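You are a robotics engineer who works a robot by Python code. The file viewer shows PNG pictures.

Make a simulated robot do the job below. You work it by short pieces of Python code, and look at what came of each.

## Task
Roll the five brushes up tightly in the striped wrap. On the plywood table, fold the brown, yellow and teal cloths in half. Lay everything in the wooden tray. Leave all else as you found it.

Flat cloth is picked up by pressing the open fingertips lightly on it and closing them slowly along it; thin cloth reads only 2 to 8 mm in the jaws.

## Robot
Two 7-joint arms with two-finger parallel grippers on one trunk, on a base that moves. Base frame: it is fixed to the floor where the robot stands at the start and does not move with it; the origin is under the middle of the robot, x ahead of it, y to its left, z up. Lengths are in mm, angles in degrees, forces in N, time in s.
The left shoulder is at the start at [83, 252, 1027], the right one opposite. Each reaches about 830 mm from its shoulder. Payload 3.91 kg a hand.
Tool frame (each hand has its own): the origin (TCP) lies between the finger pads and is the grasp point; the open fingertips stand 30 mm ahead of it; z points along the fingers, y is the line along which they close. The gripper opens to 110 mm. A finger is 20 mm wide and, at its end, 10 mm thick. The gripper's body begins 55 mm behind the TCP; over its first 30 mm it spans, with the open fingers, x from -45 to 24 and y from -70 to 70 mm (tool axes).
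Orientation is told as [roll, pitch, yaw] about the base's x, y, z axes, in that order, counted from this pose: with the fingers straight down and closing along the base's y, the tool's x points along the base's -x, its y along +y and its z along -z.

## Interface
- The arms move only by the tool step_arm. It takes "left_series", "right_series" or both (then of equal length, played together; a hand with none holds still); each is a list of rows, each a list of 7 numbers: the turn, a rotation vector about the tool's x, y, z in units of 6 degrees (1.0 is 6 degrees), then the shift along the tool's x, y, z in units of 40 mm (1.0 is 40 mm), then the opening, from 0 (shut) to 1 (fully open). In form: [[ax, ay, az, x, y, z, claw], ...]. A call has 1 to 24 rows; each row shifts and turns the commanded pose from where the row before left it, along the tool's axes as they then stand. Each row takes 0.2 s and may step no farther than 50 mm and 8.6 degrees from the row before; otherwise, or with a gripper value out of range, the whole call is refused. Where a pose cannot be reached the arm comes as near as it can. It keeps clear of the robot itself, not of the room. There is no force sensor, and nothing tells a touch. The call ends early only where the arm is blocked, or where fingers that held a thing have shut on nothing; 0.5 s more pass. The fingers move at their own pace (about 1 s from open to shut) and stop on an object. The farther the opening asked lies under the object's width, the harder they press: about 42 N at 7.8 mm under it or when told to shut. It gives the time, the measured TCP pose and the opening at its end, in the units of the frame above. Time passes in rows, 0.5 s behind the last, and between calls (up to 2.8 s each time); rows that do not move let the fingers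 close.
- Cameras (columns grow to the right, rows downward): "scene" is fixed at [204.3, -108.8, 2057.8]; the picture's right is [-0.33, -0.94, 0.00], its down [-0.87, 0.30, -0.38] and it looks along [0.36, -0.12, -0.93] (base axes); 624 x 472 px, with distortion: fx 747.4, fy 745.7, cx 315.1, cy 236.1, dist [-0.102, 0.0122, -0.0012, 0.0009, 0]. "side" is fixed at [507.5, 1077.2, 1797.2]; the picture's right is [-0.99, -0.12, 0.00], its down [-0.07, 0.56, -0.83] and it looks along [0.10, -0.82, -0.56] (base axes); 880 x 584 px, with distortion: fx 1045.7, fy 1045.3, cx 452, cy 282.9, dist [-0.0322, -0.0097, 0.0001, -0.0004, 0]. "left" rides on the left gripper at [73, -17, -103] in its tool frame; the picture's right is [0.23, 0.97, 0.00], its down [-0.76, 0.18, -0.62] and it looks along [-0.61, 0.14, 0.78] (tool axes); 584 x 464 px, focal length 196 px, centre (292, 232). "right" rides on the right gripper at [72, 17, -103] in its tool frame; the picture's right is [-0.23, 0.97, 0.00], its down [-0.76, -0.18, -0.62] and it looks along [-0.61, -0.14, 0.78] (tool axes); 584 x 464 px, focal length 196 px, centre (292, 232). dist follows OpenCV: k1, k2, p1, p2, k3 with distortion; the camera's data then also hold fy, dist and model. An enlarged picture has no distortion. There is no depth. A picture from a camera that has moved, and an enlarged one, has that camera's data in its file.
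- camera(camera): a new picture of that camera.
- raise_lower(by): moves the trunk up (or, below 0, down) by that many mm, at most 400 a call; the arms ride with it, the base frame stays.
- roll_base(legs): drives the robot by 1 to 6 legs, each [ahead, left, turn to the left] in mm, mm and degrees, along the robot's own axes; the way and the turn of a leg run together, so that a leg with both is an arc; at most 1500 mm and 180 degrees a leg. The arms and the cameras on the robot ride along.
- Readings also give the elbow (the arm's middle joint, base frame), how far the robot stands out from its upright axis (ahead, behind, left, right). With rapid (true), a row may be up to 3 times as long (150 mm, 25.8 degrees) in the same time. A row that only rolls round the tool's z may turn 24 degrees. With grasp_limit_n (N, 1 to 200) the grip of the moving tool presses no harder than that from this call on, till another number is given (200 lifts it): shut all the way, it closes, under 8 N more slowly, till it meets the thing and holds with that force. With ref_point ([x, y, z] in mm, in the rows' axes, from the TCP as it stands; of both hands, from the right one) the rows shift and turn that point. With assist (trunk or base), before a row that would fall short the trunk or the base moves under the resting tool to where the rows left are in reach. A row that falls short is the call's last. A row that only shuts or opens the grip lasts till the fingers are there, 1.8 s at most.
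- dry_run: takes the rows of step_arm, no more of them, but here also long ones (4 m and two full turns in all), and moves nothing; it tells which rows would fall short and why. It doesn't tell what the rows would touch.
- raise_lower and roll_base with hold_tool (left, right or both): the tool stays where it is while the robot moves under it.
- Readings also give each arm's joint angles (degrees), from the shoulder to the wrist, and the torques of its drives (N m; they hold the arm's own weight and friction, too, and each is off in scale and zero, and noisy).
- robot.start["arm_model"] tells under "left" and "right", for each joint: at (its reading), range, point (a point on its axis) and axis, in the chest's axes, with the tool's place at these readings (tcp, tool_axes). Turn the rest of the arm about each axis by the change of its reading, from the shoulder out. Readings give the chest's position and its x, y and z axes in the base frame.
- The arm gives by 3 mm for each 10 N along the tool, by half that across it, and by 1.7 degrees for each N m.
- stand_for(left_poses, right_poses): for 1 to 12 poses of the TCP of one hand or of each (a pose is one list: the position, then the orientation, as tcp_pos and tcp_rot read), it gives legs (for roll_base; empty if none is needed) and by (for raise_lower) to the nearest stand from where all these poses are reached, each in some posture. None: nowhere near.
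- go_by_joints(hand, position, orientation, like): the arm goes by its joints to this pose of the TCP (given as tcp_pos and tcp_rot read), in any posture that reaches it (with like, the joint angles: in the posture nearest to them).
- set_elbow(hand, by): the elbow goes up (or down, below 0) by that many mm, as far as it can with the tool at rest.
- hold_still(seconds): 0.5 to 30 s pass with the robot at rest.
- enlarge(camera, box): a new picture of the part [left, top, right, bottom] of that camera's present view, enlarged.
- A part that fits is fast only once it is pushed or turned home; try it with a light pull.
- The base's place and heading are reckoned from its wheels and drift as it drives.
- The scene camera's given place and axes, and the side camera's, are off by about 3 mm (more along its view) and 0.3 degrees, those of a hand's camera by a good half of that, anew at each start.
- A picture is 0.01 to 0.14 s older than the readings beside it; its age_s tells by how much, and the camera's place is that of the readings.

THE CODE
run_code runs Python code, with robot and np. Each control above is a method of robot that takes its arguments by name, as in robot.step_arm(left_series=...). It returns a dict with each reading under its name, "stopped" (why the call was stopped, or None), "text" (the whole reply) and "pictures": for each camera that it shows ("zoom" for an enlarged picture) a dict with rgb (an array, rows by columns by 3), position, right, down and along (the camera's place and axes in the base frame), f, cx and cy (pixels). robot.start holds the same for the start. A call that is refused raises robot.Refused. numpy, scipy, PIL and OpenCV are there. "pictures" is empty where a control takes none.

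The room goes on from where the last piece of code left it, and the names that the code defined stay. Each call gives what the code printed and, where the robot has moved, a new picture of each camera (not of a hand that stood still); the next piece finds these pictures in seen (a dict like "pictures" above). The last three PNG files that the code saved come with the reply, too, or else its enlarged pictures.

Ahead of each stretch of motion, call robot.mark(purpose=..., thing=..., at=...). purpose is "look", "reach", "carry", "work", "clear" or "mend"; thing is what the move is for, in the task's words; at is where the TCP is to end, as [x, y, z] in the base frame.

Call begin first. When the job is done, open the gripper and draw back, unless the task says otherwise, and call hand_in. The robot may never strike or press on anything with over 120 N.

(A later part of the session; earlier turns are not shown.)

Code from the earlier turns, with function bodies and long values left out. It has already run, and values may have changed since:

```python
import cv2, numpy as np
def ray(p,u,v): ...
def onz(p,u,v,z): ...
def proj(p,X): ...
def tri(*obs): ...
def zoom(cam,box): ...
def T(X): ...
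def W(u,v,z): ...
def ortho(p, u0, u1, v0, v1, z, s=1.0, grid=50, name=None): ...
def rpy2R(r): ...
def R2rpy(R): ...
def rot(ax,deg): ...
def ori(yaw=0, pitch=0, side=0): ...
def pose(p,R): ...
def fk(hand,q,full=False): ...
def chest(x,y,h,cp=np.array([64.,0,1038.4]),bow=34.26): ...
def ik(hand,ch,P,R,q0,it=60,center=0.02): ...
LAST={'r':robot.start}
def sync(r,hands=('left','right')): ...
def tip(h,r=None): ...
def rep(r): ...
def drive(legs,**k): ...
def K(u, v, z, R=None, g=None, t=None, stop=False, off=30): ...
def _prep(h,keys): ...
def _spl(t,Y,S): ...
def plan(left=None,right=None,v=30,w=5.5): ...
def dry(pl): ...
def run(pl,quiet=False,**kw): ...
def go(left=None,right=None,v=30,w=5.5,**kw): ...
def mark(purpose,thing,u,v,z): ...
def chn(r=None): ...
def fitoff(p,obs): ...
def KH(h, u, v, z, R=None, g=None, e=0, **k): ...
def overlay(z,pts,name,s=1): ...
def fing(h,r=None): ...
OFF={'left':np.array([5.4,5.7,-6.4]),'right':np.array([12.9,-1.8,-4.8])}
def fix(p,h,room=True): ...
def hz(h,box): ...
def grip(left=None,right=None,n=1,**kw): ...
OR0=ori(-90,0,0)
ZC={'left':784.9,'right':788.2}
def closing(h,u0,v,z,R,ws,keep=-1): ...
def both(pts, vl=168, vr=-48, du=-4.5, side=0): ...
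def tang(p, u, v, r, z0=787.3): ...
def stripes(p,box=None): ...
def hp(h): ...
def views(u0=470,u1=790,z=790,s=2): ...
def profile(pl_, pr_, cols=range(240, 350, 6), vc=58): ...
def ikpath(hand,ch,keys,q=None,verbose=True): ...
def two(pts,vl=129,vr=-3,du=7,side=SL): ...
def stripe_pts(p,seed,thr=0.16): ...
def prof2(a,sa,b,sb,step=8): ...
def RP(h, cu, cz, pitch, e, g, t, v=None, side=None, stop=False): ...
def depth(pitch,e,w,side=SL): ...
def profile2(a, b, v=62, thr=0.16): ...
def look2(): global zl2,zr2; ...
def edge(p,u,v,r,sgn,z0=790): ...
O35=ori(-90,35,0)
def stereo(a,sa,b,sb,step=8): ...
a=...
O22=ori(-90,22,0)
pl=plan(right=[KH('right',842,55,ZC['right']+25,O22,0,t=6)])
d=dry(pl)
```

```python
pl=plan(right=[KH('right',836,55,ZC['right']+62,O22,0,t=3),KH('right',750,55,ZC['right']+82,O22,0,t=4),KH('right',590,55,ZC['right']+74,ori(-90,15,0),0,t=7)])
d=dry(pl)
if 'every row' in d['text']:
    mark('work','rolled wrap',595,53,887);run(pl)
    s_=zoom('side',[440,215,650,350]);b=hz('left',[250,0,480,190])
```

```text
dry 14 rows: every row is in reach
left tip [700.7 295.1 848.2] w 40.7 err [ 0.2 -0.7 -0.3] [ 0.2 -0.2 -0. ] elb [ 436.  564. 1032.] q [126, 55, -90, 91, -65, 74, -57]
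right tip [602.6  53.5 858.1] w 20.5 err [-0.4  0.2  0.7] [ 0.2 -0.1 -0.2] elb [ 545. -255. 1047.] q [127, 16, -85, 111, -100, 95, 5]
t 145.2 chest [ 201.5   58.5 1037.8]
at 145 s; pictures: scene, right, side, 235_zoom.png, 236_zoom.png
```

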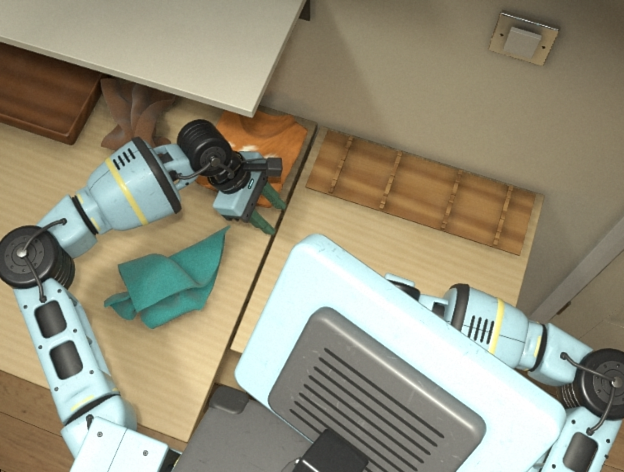

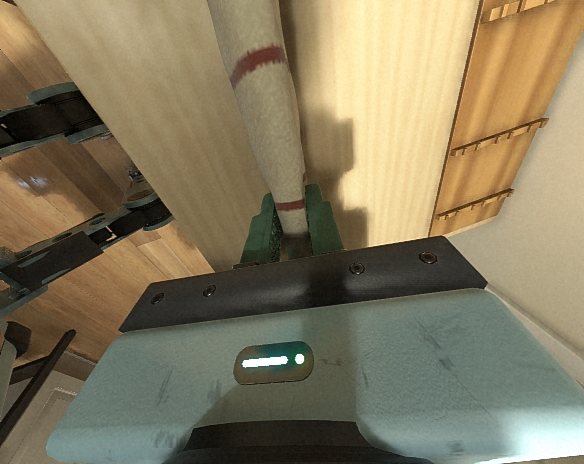

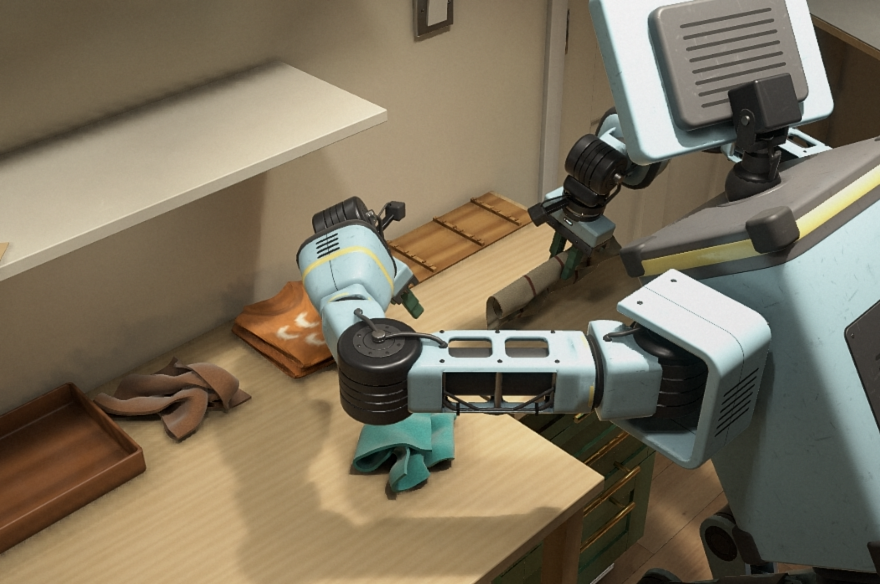

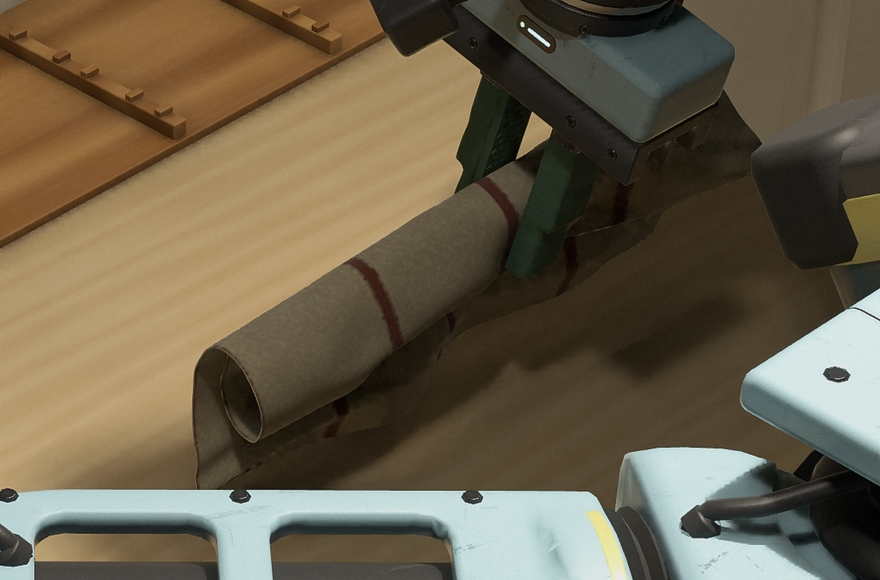

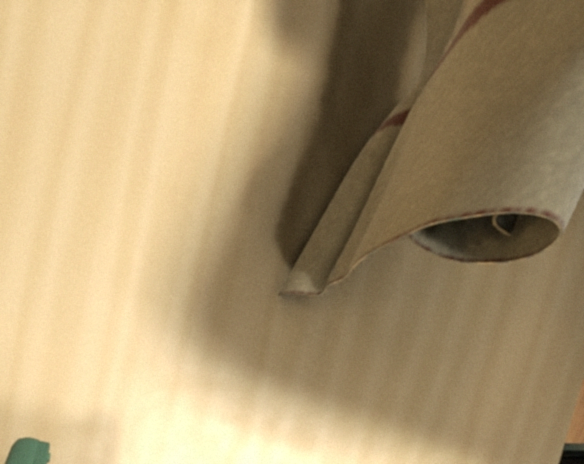

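```python
pl=plan(right=[KH('right',u,55,ZC['right']+z,ori(-90,p,0),0,t=t) for u,z,p,t in [(592,66,-6,4),(630,50,-6,3),(665,32,10,4),(692,20,30,4),(700,16.5,35,2)]])
d=dry(pl)
if 'every row' in d['text']:
    mark('work','rolled wrap',696,53,824);run(pl)
    s_=zoom('side',[410,205,620,340]);b=hz('left',[200,0,430,190])
```

```text
dry 17 rows: every row is in reach
left tip [700.7 295.  848.2] w 40.7 err [ 0.2 -0.8 -0.3] [ 0.2 -0.2 -0. ] elb [ 436.  564. 1032.] q [126, 55, -90, 91, -65, 74, -57]
right tip [712.7  53.  800.9] w 17.9 err [-0.3 -0.2  0.9] [-0.  -0.2 -0.1] elb [ 547. -251. 1017.] q [123, 15, -97, 103, -128, 84, 2]
t 148.9 chest [ 201.4   58.4 1038. ]
at 149 s; pictures: scene, right, side, 240_zoom.png, 241_zoom.png
```

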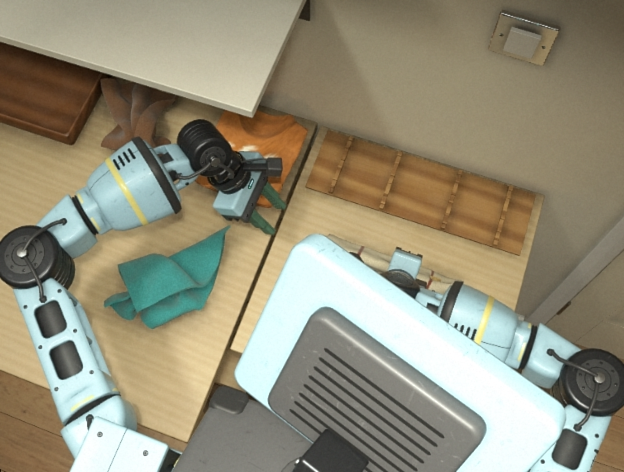

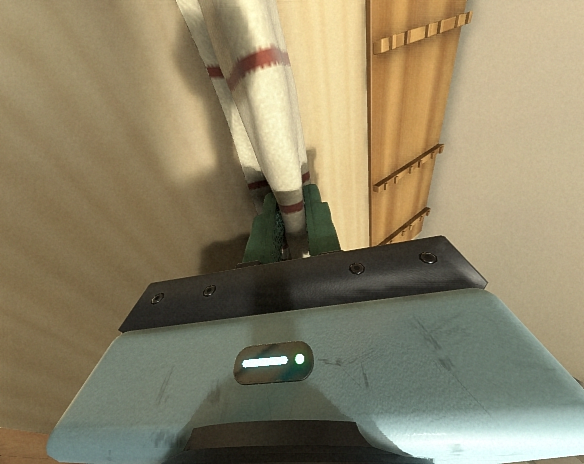

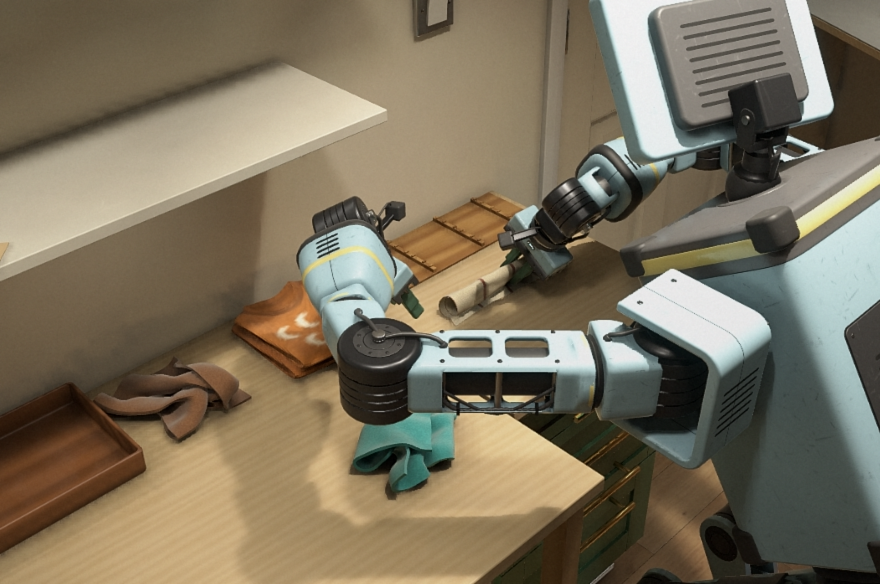

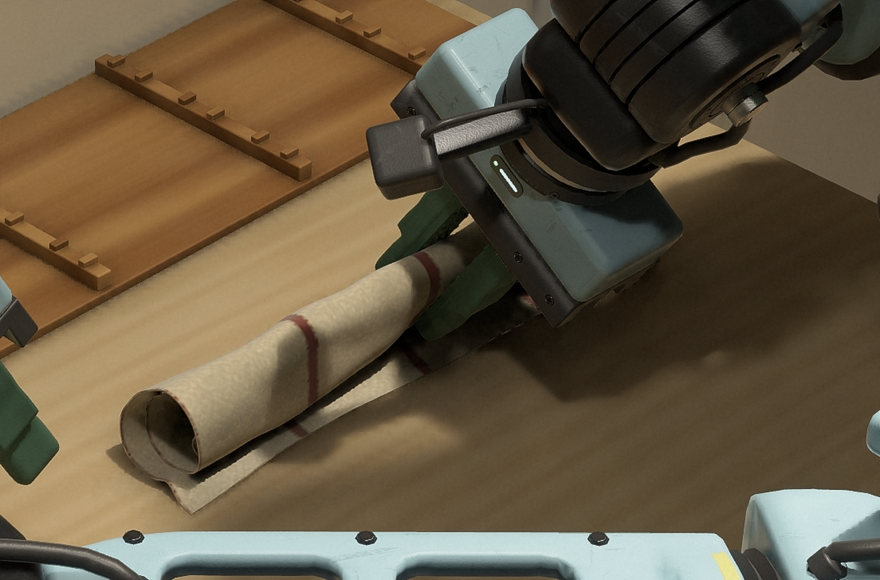

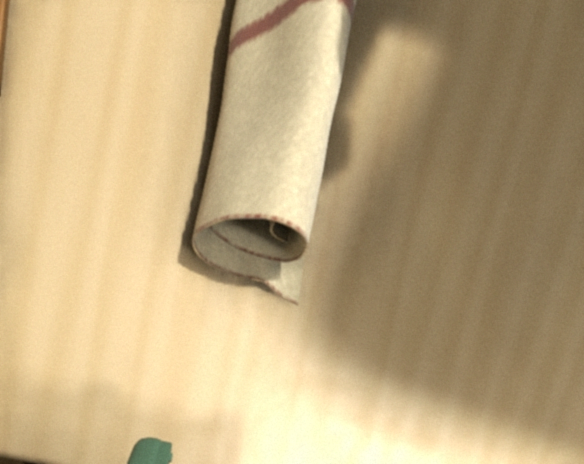

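```python
pl=plan(right=[KH('right',699,55,ZC['right']+15.5,O35,22,t=1),KH('right',697,55,ZC['right']+18,O35,32,t=2),KH('right',690,55,ZC['right']+21.5,O35,46,t=2),KH('right',672,55,ZC['right']+30,ori(-90,28,0),62,t=3),KH('right',675,55,ZC['right']+48,ori(-90,10,0),66,t=3)])
d=dry(pl)
if 'every row' in d['text']:
    mark('clear','rolled wrap',683,53,860);run(pl)
    s_=zoom('side',[410,205,620,340]);b=hz('left',[200,0,430,190]);a=hz('right',[170,0,440,260])
```

```text
dry 11 rows: every row is in reach
left tip [700.6 295.  848.2] w 40.7 err [ 0.2 -0.7 -0.3] [ 0.2 -0.2 -0. ] elb [ 436.  564. 1032.] q [126, 55, -90, 91, -65, 74, -57]
right tip [687.6  52.9 832.7] w 65.1 err [-0.4 -0.3  1.3] [ 0.1 -0.2 -0.2] elb [ 548. -238. 1030.] q [125, 13, -86, 89, -100, 91, -14]
t 152.0 chest [ 201.4   58.5 1038. ]
at 152 s; pictures: scene, right, side, 245_zoom.png, 246_zoom.png, 247_zoom.png
```

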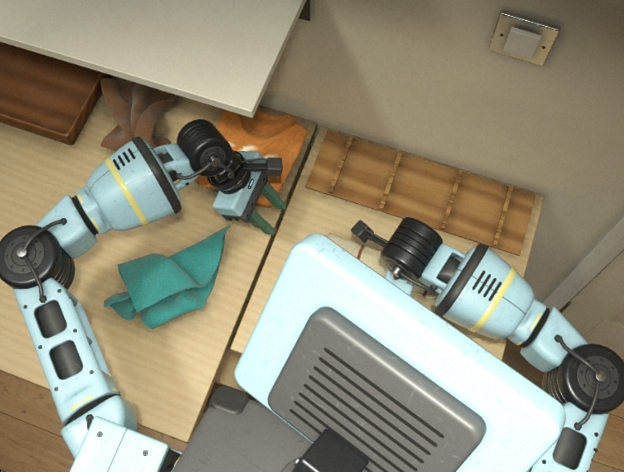

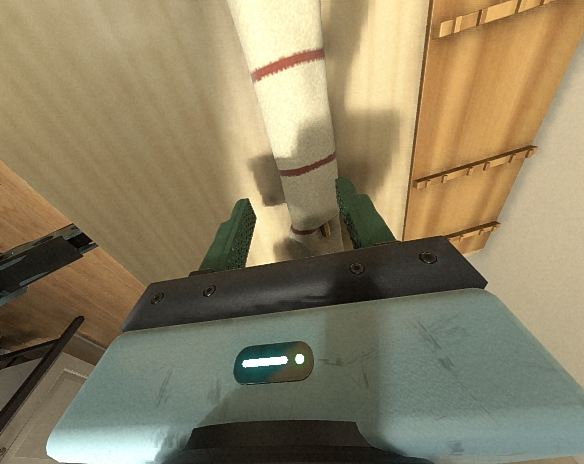

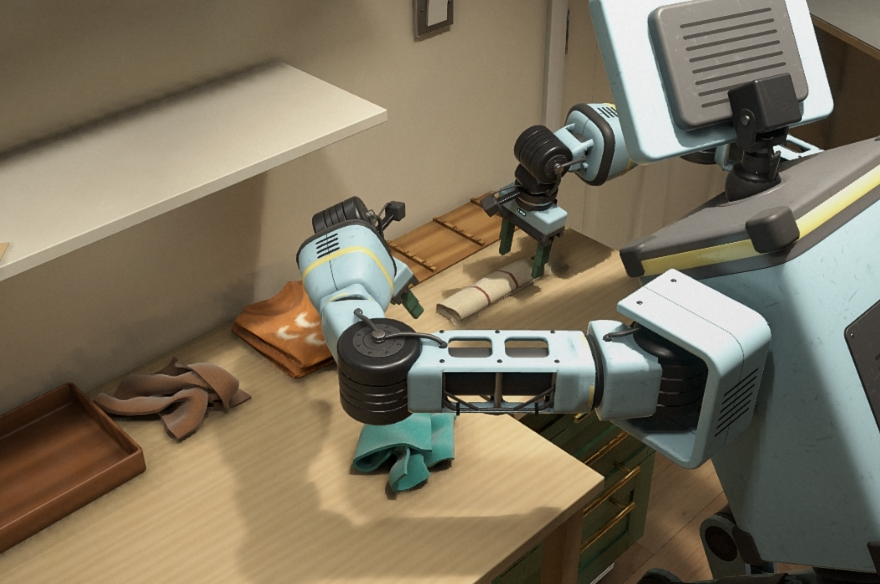

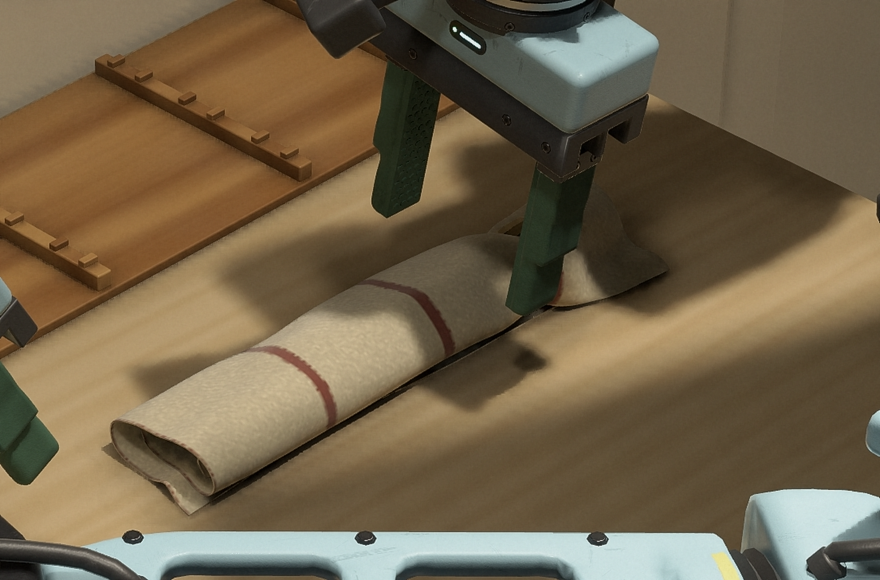

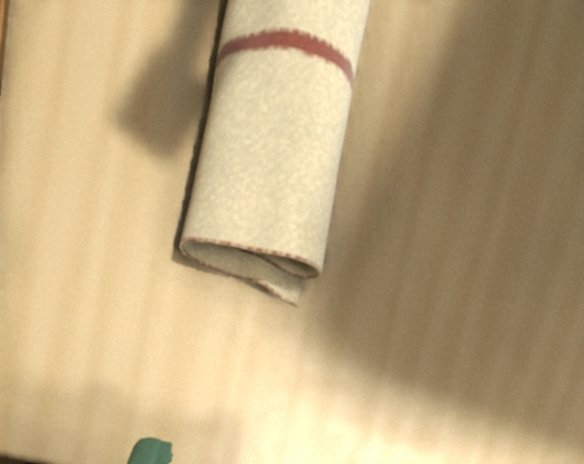

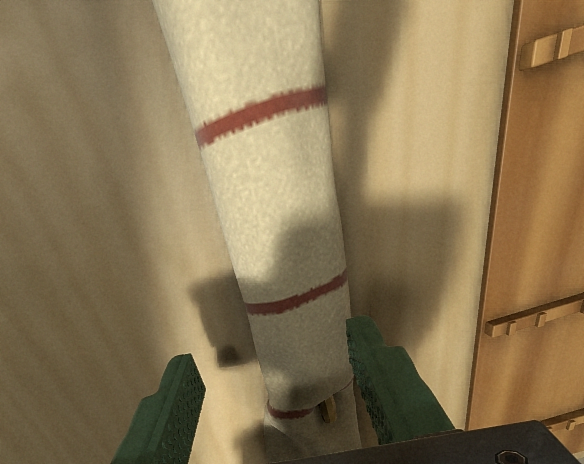

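```python
a2=hz('right',[265,185,365,265]);s2_=zoom('side',[505,235,585,305]);c2=zoom('scene',[395,255,475,320])
print('front',[edge(a,*q,13,-1,787) for q in [(155,5),(197,138),(246,306),(268,410),(266,450)]])
print('rear',[edge(a,*q,13,1,787) for q in [(320,5),(327,95),(346,273),(360,440)]])
```

```text
front [(670.1, 168), (671.3, 133), (671.7, 66), (667.3, 0), (658.4, -31)]
rear [(722.8, 157), (722.2, 134), (722.9, 67), (721.4, -47)]
at 152 s; pictures: 249_zoom.png, 250_zoom.png, 251_zoom.png
```

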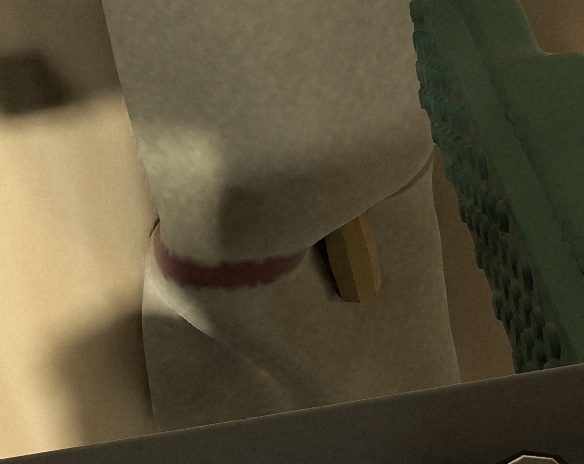

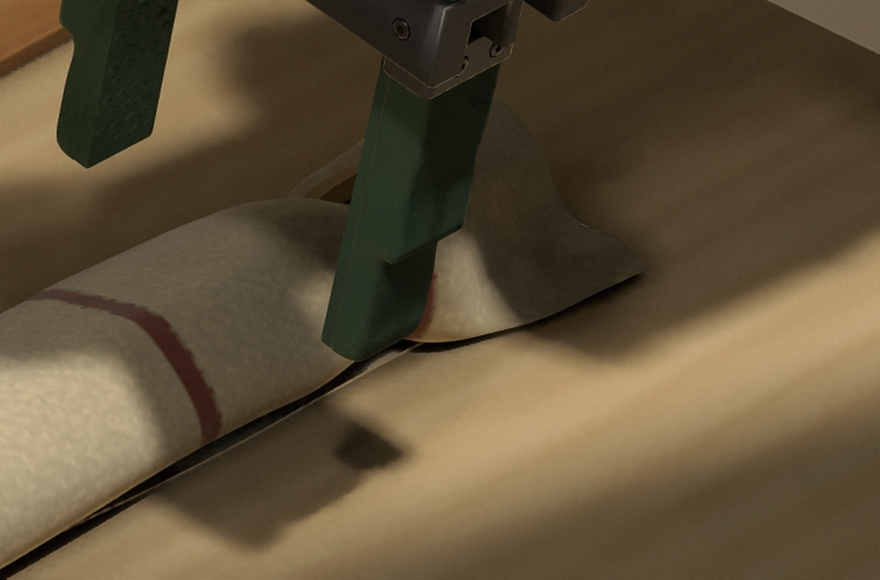

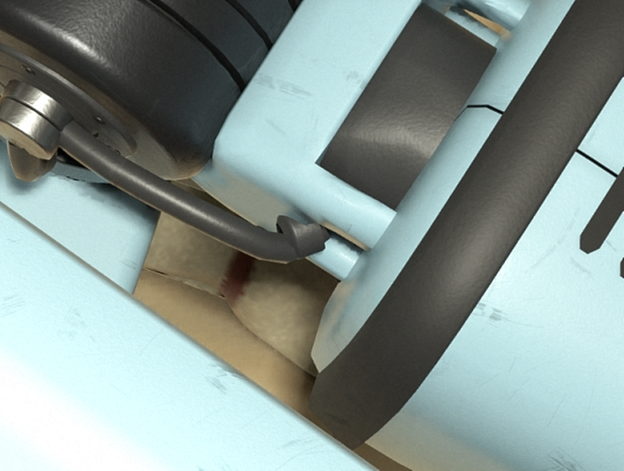

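```python
pl=plan(right=[KH('right',700,-75,ZC['right']+55,ori(-90,0,-25),30,t=7)])
d=dry(pl)
if 'every row' in d['text']:
    mark('mend','brush head showing through the wrap',713,-90,865);run(pl)
    a3=hz('right',[200,40,400,220]);s2_=zoom('side',[495,235,585,305]);c2=zoom('scene',[395,245,485,320])
```

```text
dry 7 rows: every row is in reach
left tip [700.7 295.5 848.1] w 40.7 err [ 0.2 -0.3 -0.4] [ 0.2 -0.2 -0. ] elb [ 436.  564. 1031.] q [126, 55, -90, 91, -65, 74, -57]
right tip [712.8 -76.7 838.9] w 35.0 err [-0.1 -0.   0.4] [ 0.3 -0.  -0.1] elb [ 492. -380.  988.] q [115, 39, -74, 90, -81, 81, -41]
t 154.0 chest [ 201.7   58.4 1036.8]
at 154 s; pictures: scene, right, side, 254_zoom.png, 255_zoom.png, 256_zoom.png
```

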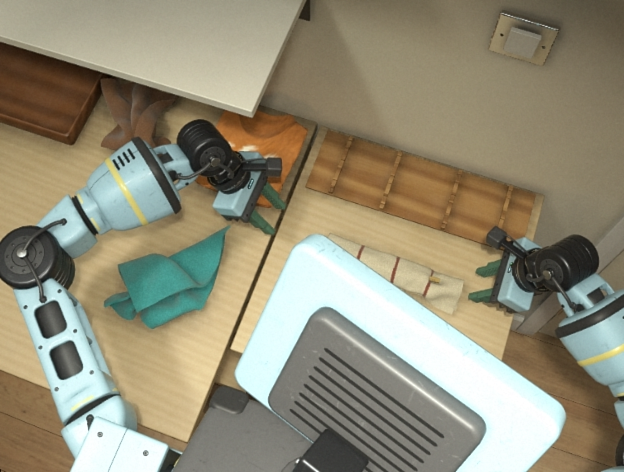

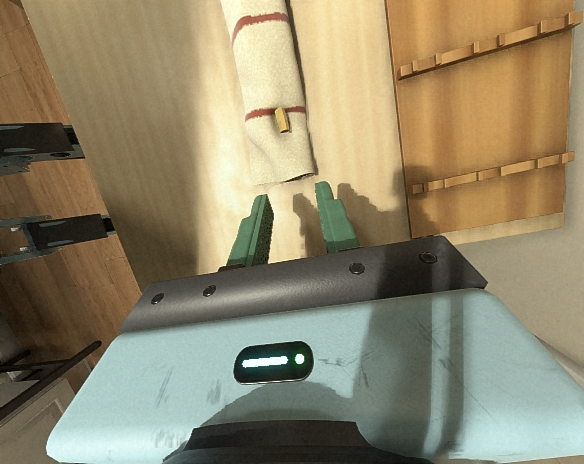

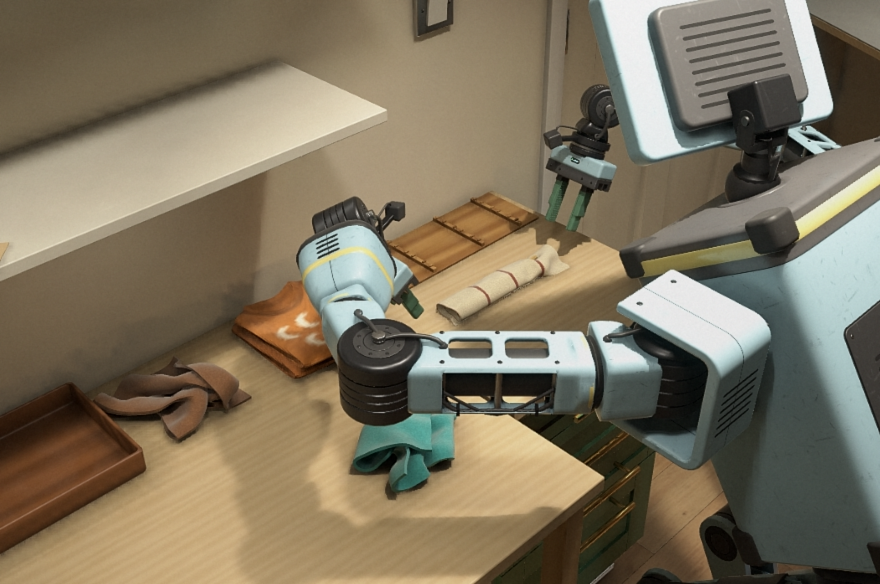

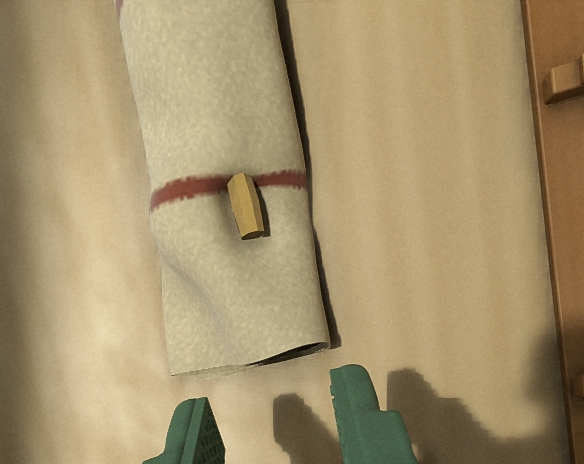

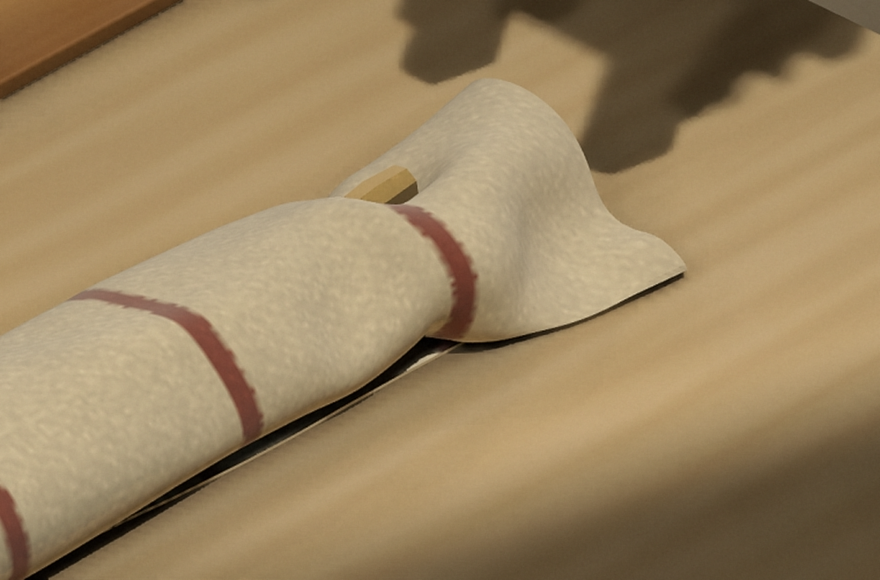

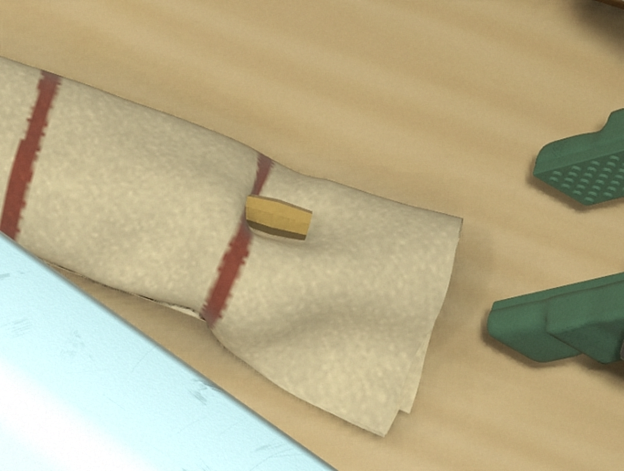

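```python
for nm,o in [('tip top',((c2,309,222),(s2_,409,171),(a3,254,233))),('tip cs',((c2,309,222),(s2_,409,171))),('end rear corner',((c2,462,219),(a3,330,345))),('root',((c2,247,212),(a3,243,175)))]:
    X,e=tri(*o);print(nm,T(X),e)
for z in (805,810,815): print(z,T(onz(a3,254,233,z)),T(onz(c2,309,222,z)),T(onz(s2_,409,171,z)),'root',T(onz(a3,243,176,z)))
print(T(a3['position']))
print('overhang top',T(onz(s2_,490,79,805)),T(onz(s2_,490,79,812)))
```

```text
tip top [703.4 -17.2 811. ] [1.5, 2.1, 0.8]
tip cs [704.4 -17.7 809.9] [1.7, 1.7]
end rear corner [720.7 -58.6 804.7] [0.9, 0.9]
root [701.5   0.1 808.4] [1.8, 1.8]
805 [702.2 -15.6 805. ] [704.6 -18.7 805. ] [711.3 -23.4 805. ] root [702.3   2.5 805. ]
810 [702.5 -16.9 810. ] [702.7 -18.5 810. ] [706.2 -17.5 810. ] root [702.7   0.7 810. ]
815 [702.9 -18.2 815. ] [700.8 -18.2 815. ] [701.2 -11.5 815. ] root [703.1  -1.1 815. ]
[716.2 -65.8 995. ]
overhang top [723.4 -63.  805. ] [716.3 -54.4 812. ]
at 154 s; pictures: none, as the robot has not moved
```

```python
mark('mend','brush head showing through the wrap',716,-6,832)
go(right=[KH('right',703,-42,ZC['right']+38,ori(-90,0,-4),0,t=5),KH('right',703,-33,ZC['right']+18.5,OR0,0,t=3,stop=True),KH('right',703,-5,ZC['right']+18,OR0,0,t=7,stop=True),KH('right',703,-14,ZC['right']+34,OR0,0,t=3),KH('right',700,-55,ZC['right']+55,ori(-90,0,-18),0,t=4)])
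a3=hz('right',[200,40,400,220]);s2_=zoom('side',[425,235,585,335]);b=hz('left',[200,0,430,190])
```

```text
left tip [700.6 295.4 848.1] w 40.7 err [ 0.1 -0.4 -0.4] [ 0.2 -0.2 -0. ] elb [ 436.  564. 1032.] q [126, 55, -90, 91, -65, 74, -57]
right tip [713.  -56.5 840.2] w 0.0 err [0.1 0.2 1.8] [ 0.2 -0.1 -0. ] elb [ 510. -353. 1002.] q [118, 33, -77, 88, -85, 85, -36]
t 158.8 chest [ 201.    58.6 1038.7]
at 159 s; pictures: scene, right, side, 259_zoom.png, 260_zoom.png, 261_zoom.png
```

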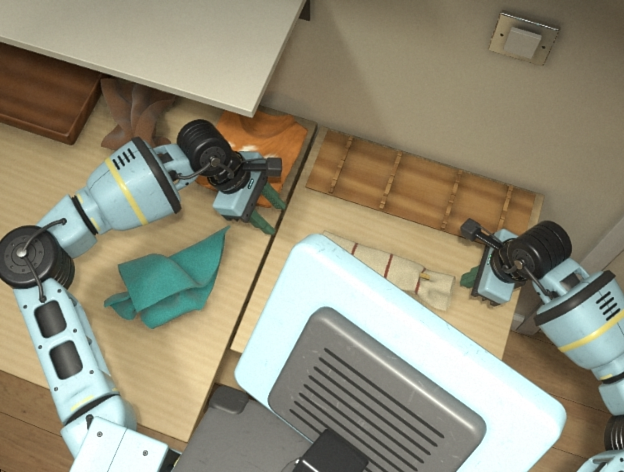

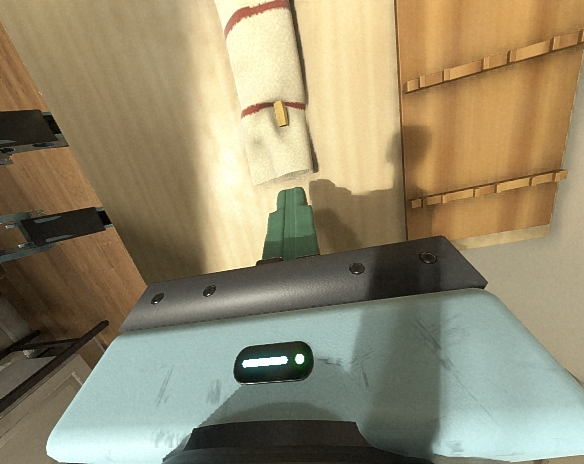

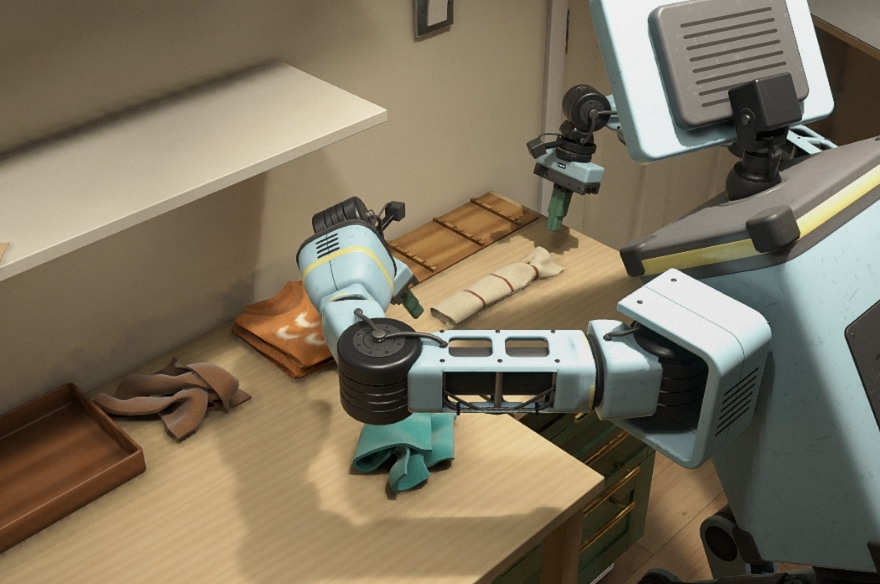

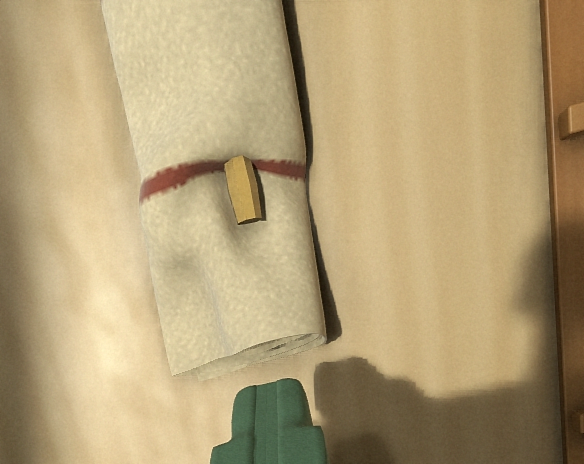

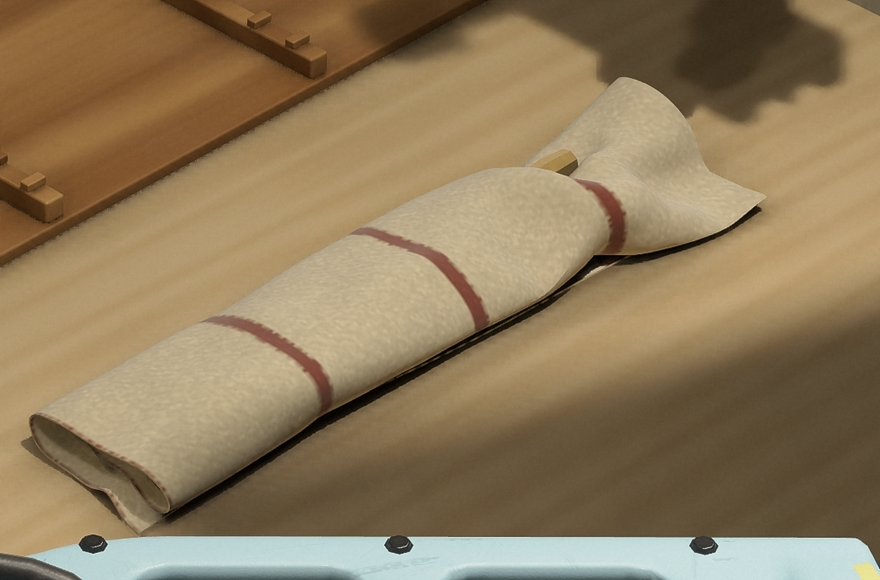

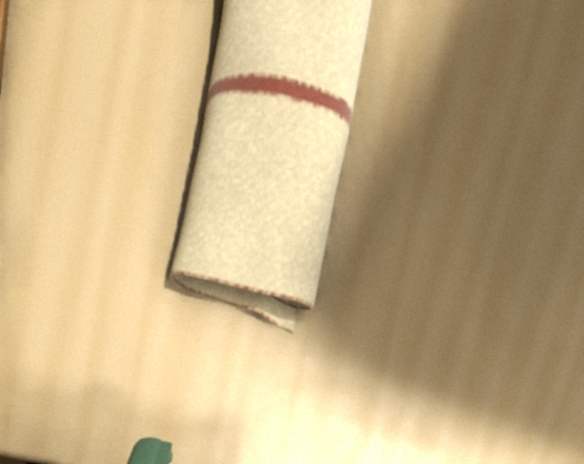

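```python
vt=T(onz(a3,249,221,811));print('tip',vt,'root',T(onz(a3,240,158,810)),'edge',T(onz(a3,260,351,803)),T(onz(a3,240,372,790)))
def pinpush(u,v0,z0,dv,dz,t,stop=False):
    L=np.hypot(dv,dz);s=np.degrees(np.arctan2(dz,dv))
    return KH('right',u,v0+dv/2,ZC['right']+z0+dz/2,ori(0,0,-s),L-20,t=t,stop=stop)
v0=vt[1]-35;ut=vt[0]
k1=[pinpush(ut,v0-3,32,32,18.5,10),pinpush(ut,v0,12,32,18.5,3),pinpush(ut,v0,1,32,18.5,3)]
pl=plan(right=k1);d=dry(pl)
if 'every row' in d['text']:
    mark('mend','brush head showing through the wrap',ut+13,v0,822);run(pl)
    a3=hz('right',[200,100,400,260]);s2_=zoom('side',[490,225,590,305])
```

```text
tip [702.1   1.5 811. ] root [703.3  19.3 810. ] edge [695.7 -39.2 803. ] [684.7 -46.2 790. ]
dry 26 rows: every row is in reach
left tip [700.6 295.4 848.2] w 40.7 err [ 0.1 -0.4 -0.3] [ 0.2 -0.2 -0. ] elb [ 436.  564. 1032.] q [126, 55, -90, 91, -65, 74, -57]
right tip [714.7 -18.7 795.1] w 16.1 err [-0.4  0.5  1.4] [ 0.2 -0.2  0.1] elb [ 503. -351.  950.] q [108, 33, -72, 88, -86, 74, -130]
t 164.7 chest [ 201.5   58.5 1037.5]
at 165 s; pictures: scene, right, side, 266_zoom.png, 267_zoom.png
```

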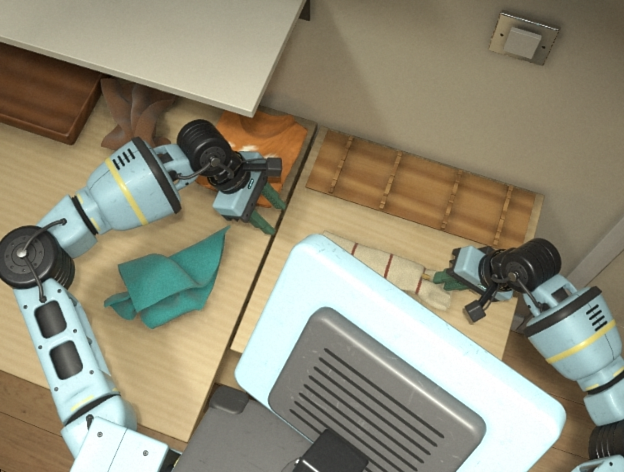

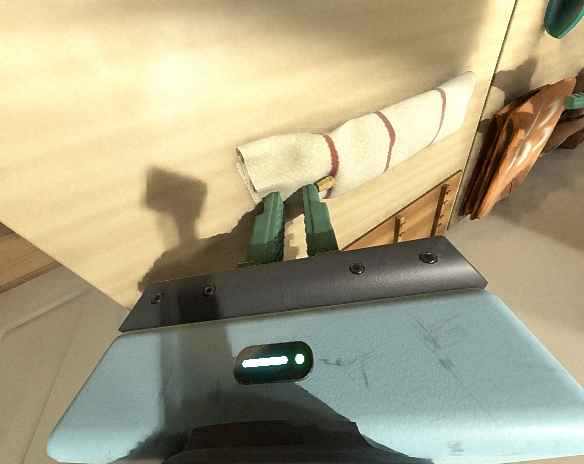

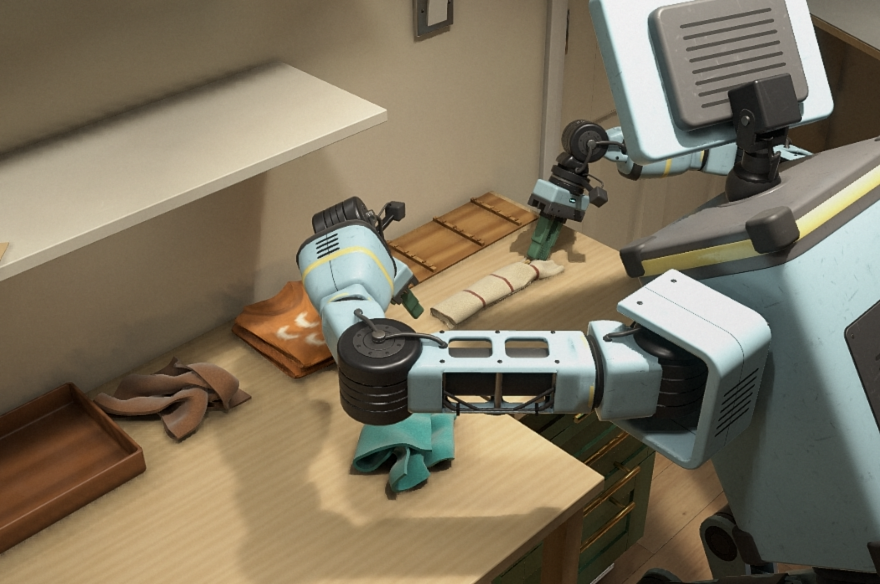

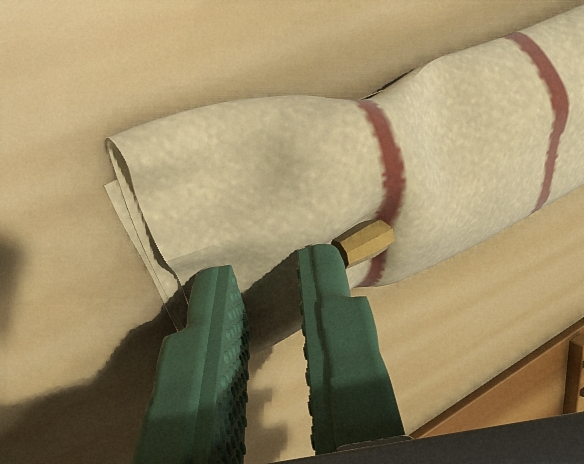

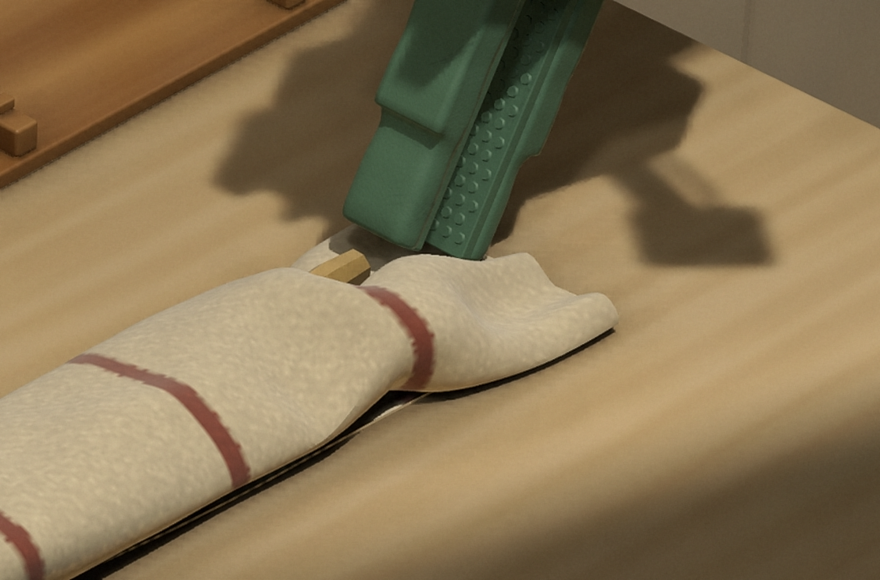

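```python
X,e=tri((a3,338,252),(s2_,362,263));print('tip',T(X),e)
X,e=tri((a3,335,245),(s2_,415,250));print('finger corner',T(X),e)
r=LAST['r'];P=np.array(r['right_tcp_pos']);R=rpy2R(r['right_tcp_rot']);w=r['right_grip_width']/2
pts=[P+R@np.array([x,y,30])-W(*OFF['right']) for x in (10,-10) for y in (w+10,w,-w,-w-10)]
print([T(p) for p in pts]);print(proj(s2_,pts))
```

```text
tip [702.1   1.4 805.7] [3.5, 3.5]
finger corner [693.2  -4.7 812.8] [1.2, 1.2]
[array([691.7,  -1.3, 808.9]), array([691.8, -10. , 803.9]), array([691.8, -23.9, 795.8]), array([691.9, -32.5, 790.8]), array([711.7,  -1.3, 809. ]), array([711.8,  -9.9, 804. ]), array([711.8, -23.9, 795.9]), array([711.9, -32.5, 790.8])]
[[413.  274.9]
 [436.1 278.6]
 [472.9 284.4]
 [495.4 288. ]
 [350.5 242. ]
 [373.7 245.8]
 [410.7 251.8]
 [433.4 255.5]]
at 165 s; pictures: none, as the robot has not moved
```

```python
mark('mend','brush head showing through the wrap',ut+13,v0+22,824)
ks=[pinpush(ut,v0,0.5,30.5,13,3,True)]+[pinpush(ut,v0,0.5,dv,13.5,2) for dv in (36,42,48,54,60)]
go(right=ks)
a3=hz('right',[200,100,400,260]);s2_=zoom('side',[425,235,585,335]);b=hz('left',[200,0,430,190])
```

```text
left tip [700.6 295.4 848.2] w 40.7 err [ 0.1 -0.4 -0.3] [ 0.2 -0.2 -0. ] elb [ 436.  564. 1032.] q [126, 55, -90, 91, -65, 74, -57]
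right tip [714.5  -4.5 792.1] w 41.4 err [-0.4  0.7  1.5] [ 0.1  0.2 -0. ] elb [ 531. -300.  984.] q [116, 24, -80, 84, -92, 84, -121]
t 167.7 chest [ 201.5   58.5 1037.6]
at 168 s; pictures: scene, right, side, 270_zoom.png, 271_zoom.png, 272_zoom.png
```

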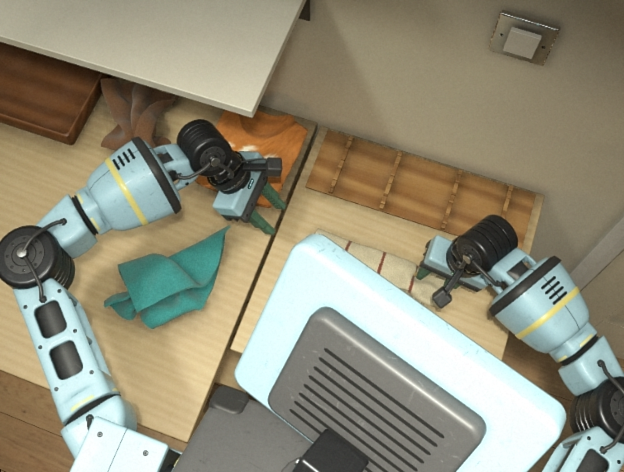

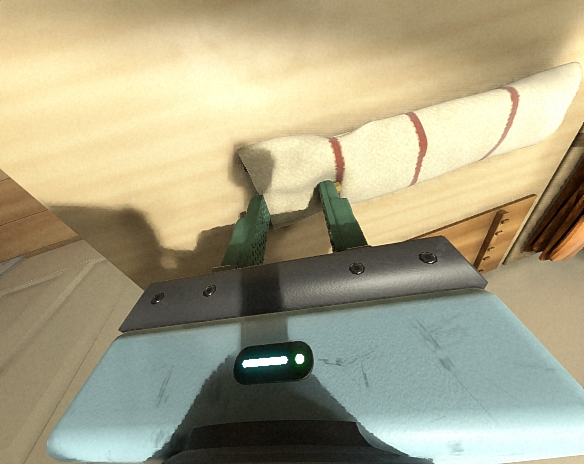

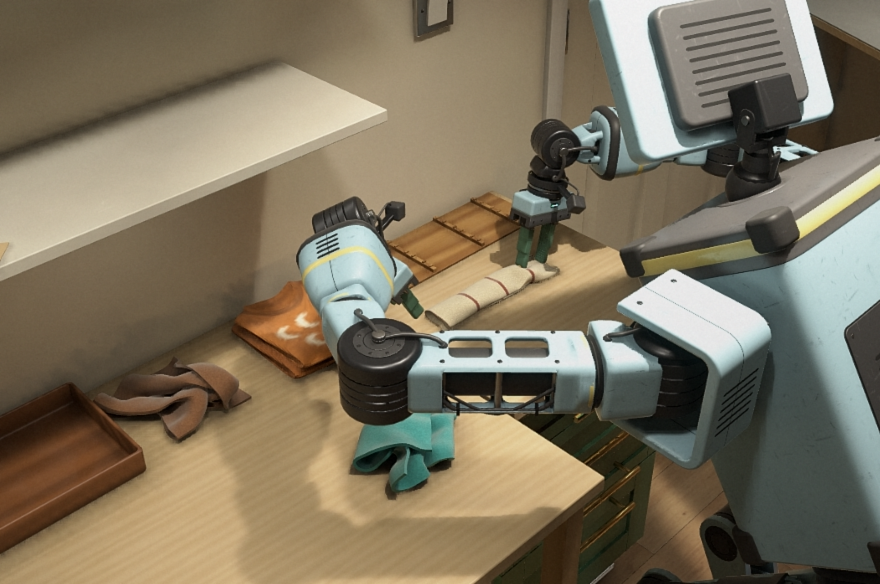

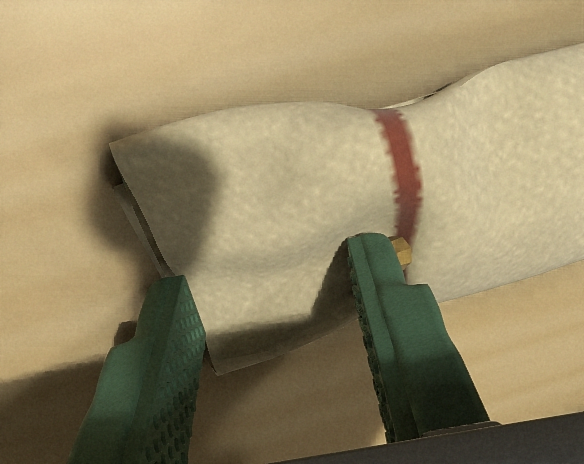

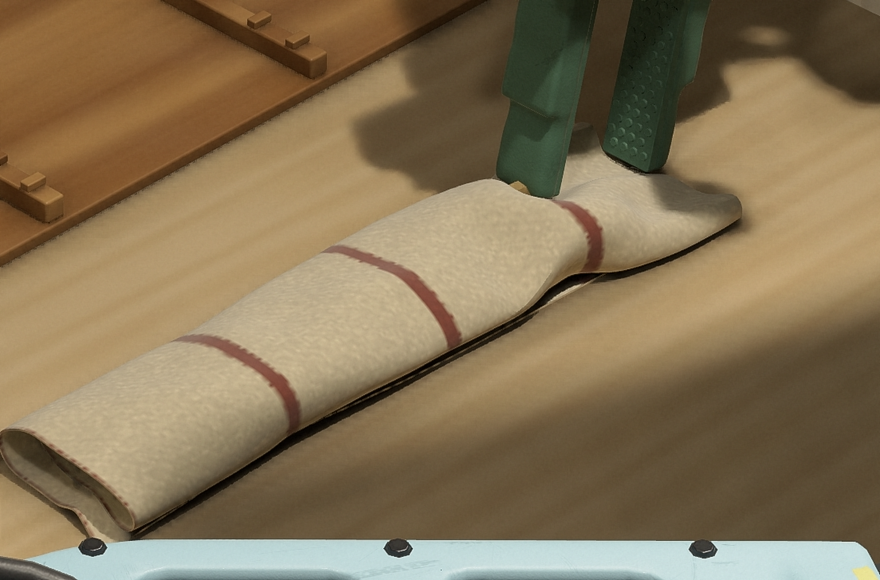

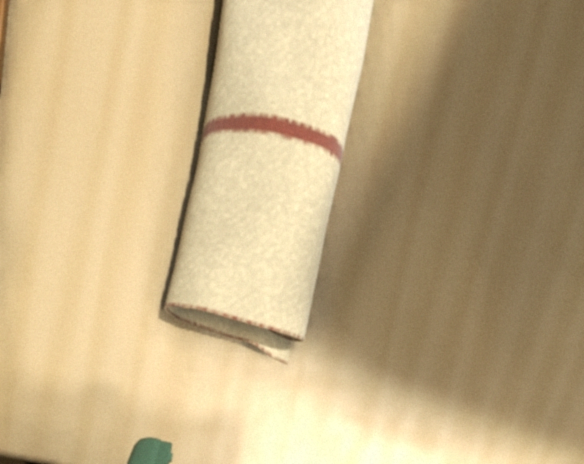

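```python
v1=v0+22
ks=[pinpush(ut,v0+2,9,55,7,2),pinpush(ut,v1,9,34,7,3),pinpush(ut,v1,-2.5,33,14,3,True)]+[pinpush(ut,v1,-2.5,dv,13.5,2) for dv in (39,45,51,56)]
go(right=ks)
a3=hz('right',[200,100,400,260]);s2_=zoom('side',[415,235,585,340])
```

```text
left tip [700.4 295.4 848.3] w 40.7 err [-0.1 -0.4 -0.2] [ 0.2 -0.2 -0. ] elb [ 436.  564. 1032.] q [126, 55, -90, 91, -65, 74, -57]
right tip [715.2  14.  791.2] w 37.3 err [-0.  -0.9  3.5] [ 0.3 -0.3 -0.2] elb [ 535. -289.  981.] q [115, 22, -80, 82, -93, 83, -120]
t 171.7 chest [ 201.2   58.4 1037.6]
at 172 s; pictures: scene, right, side, 275_zoom.png, 276_zoom.png
```

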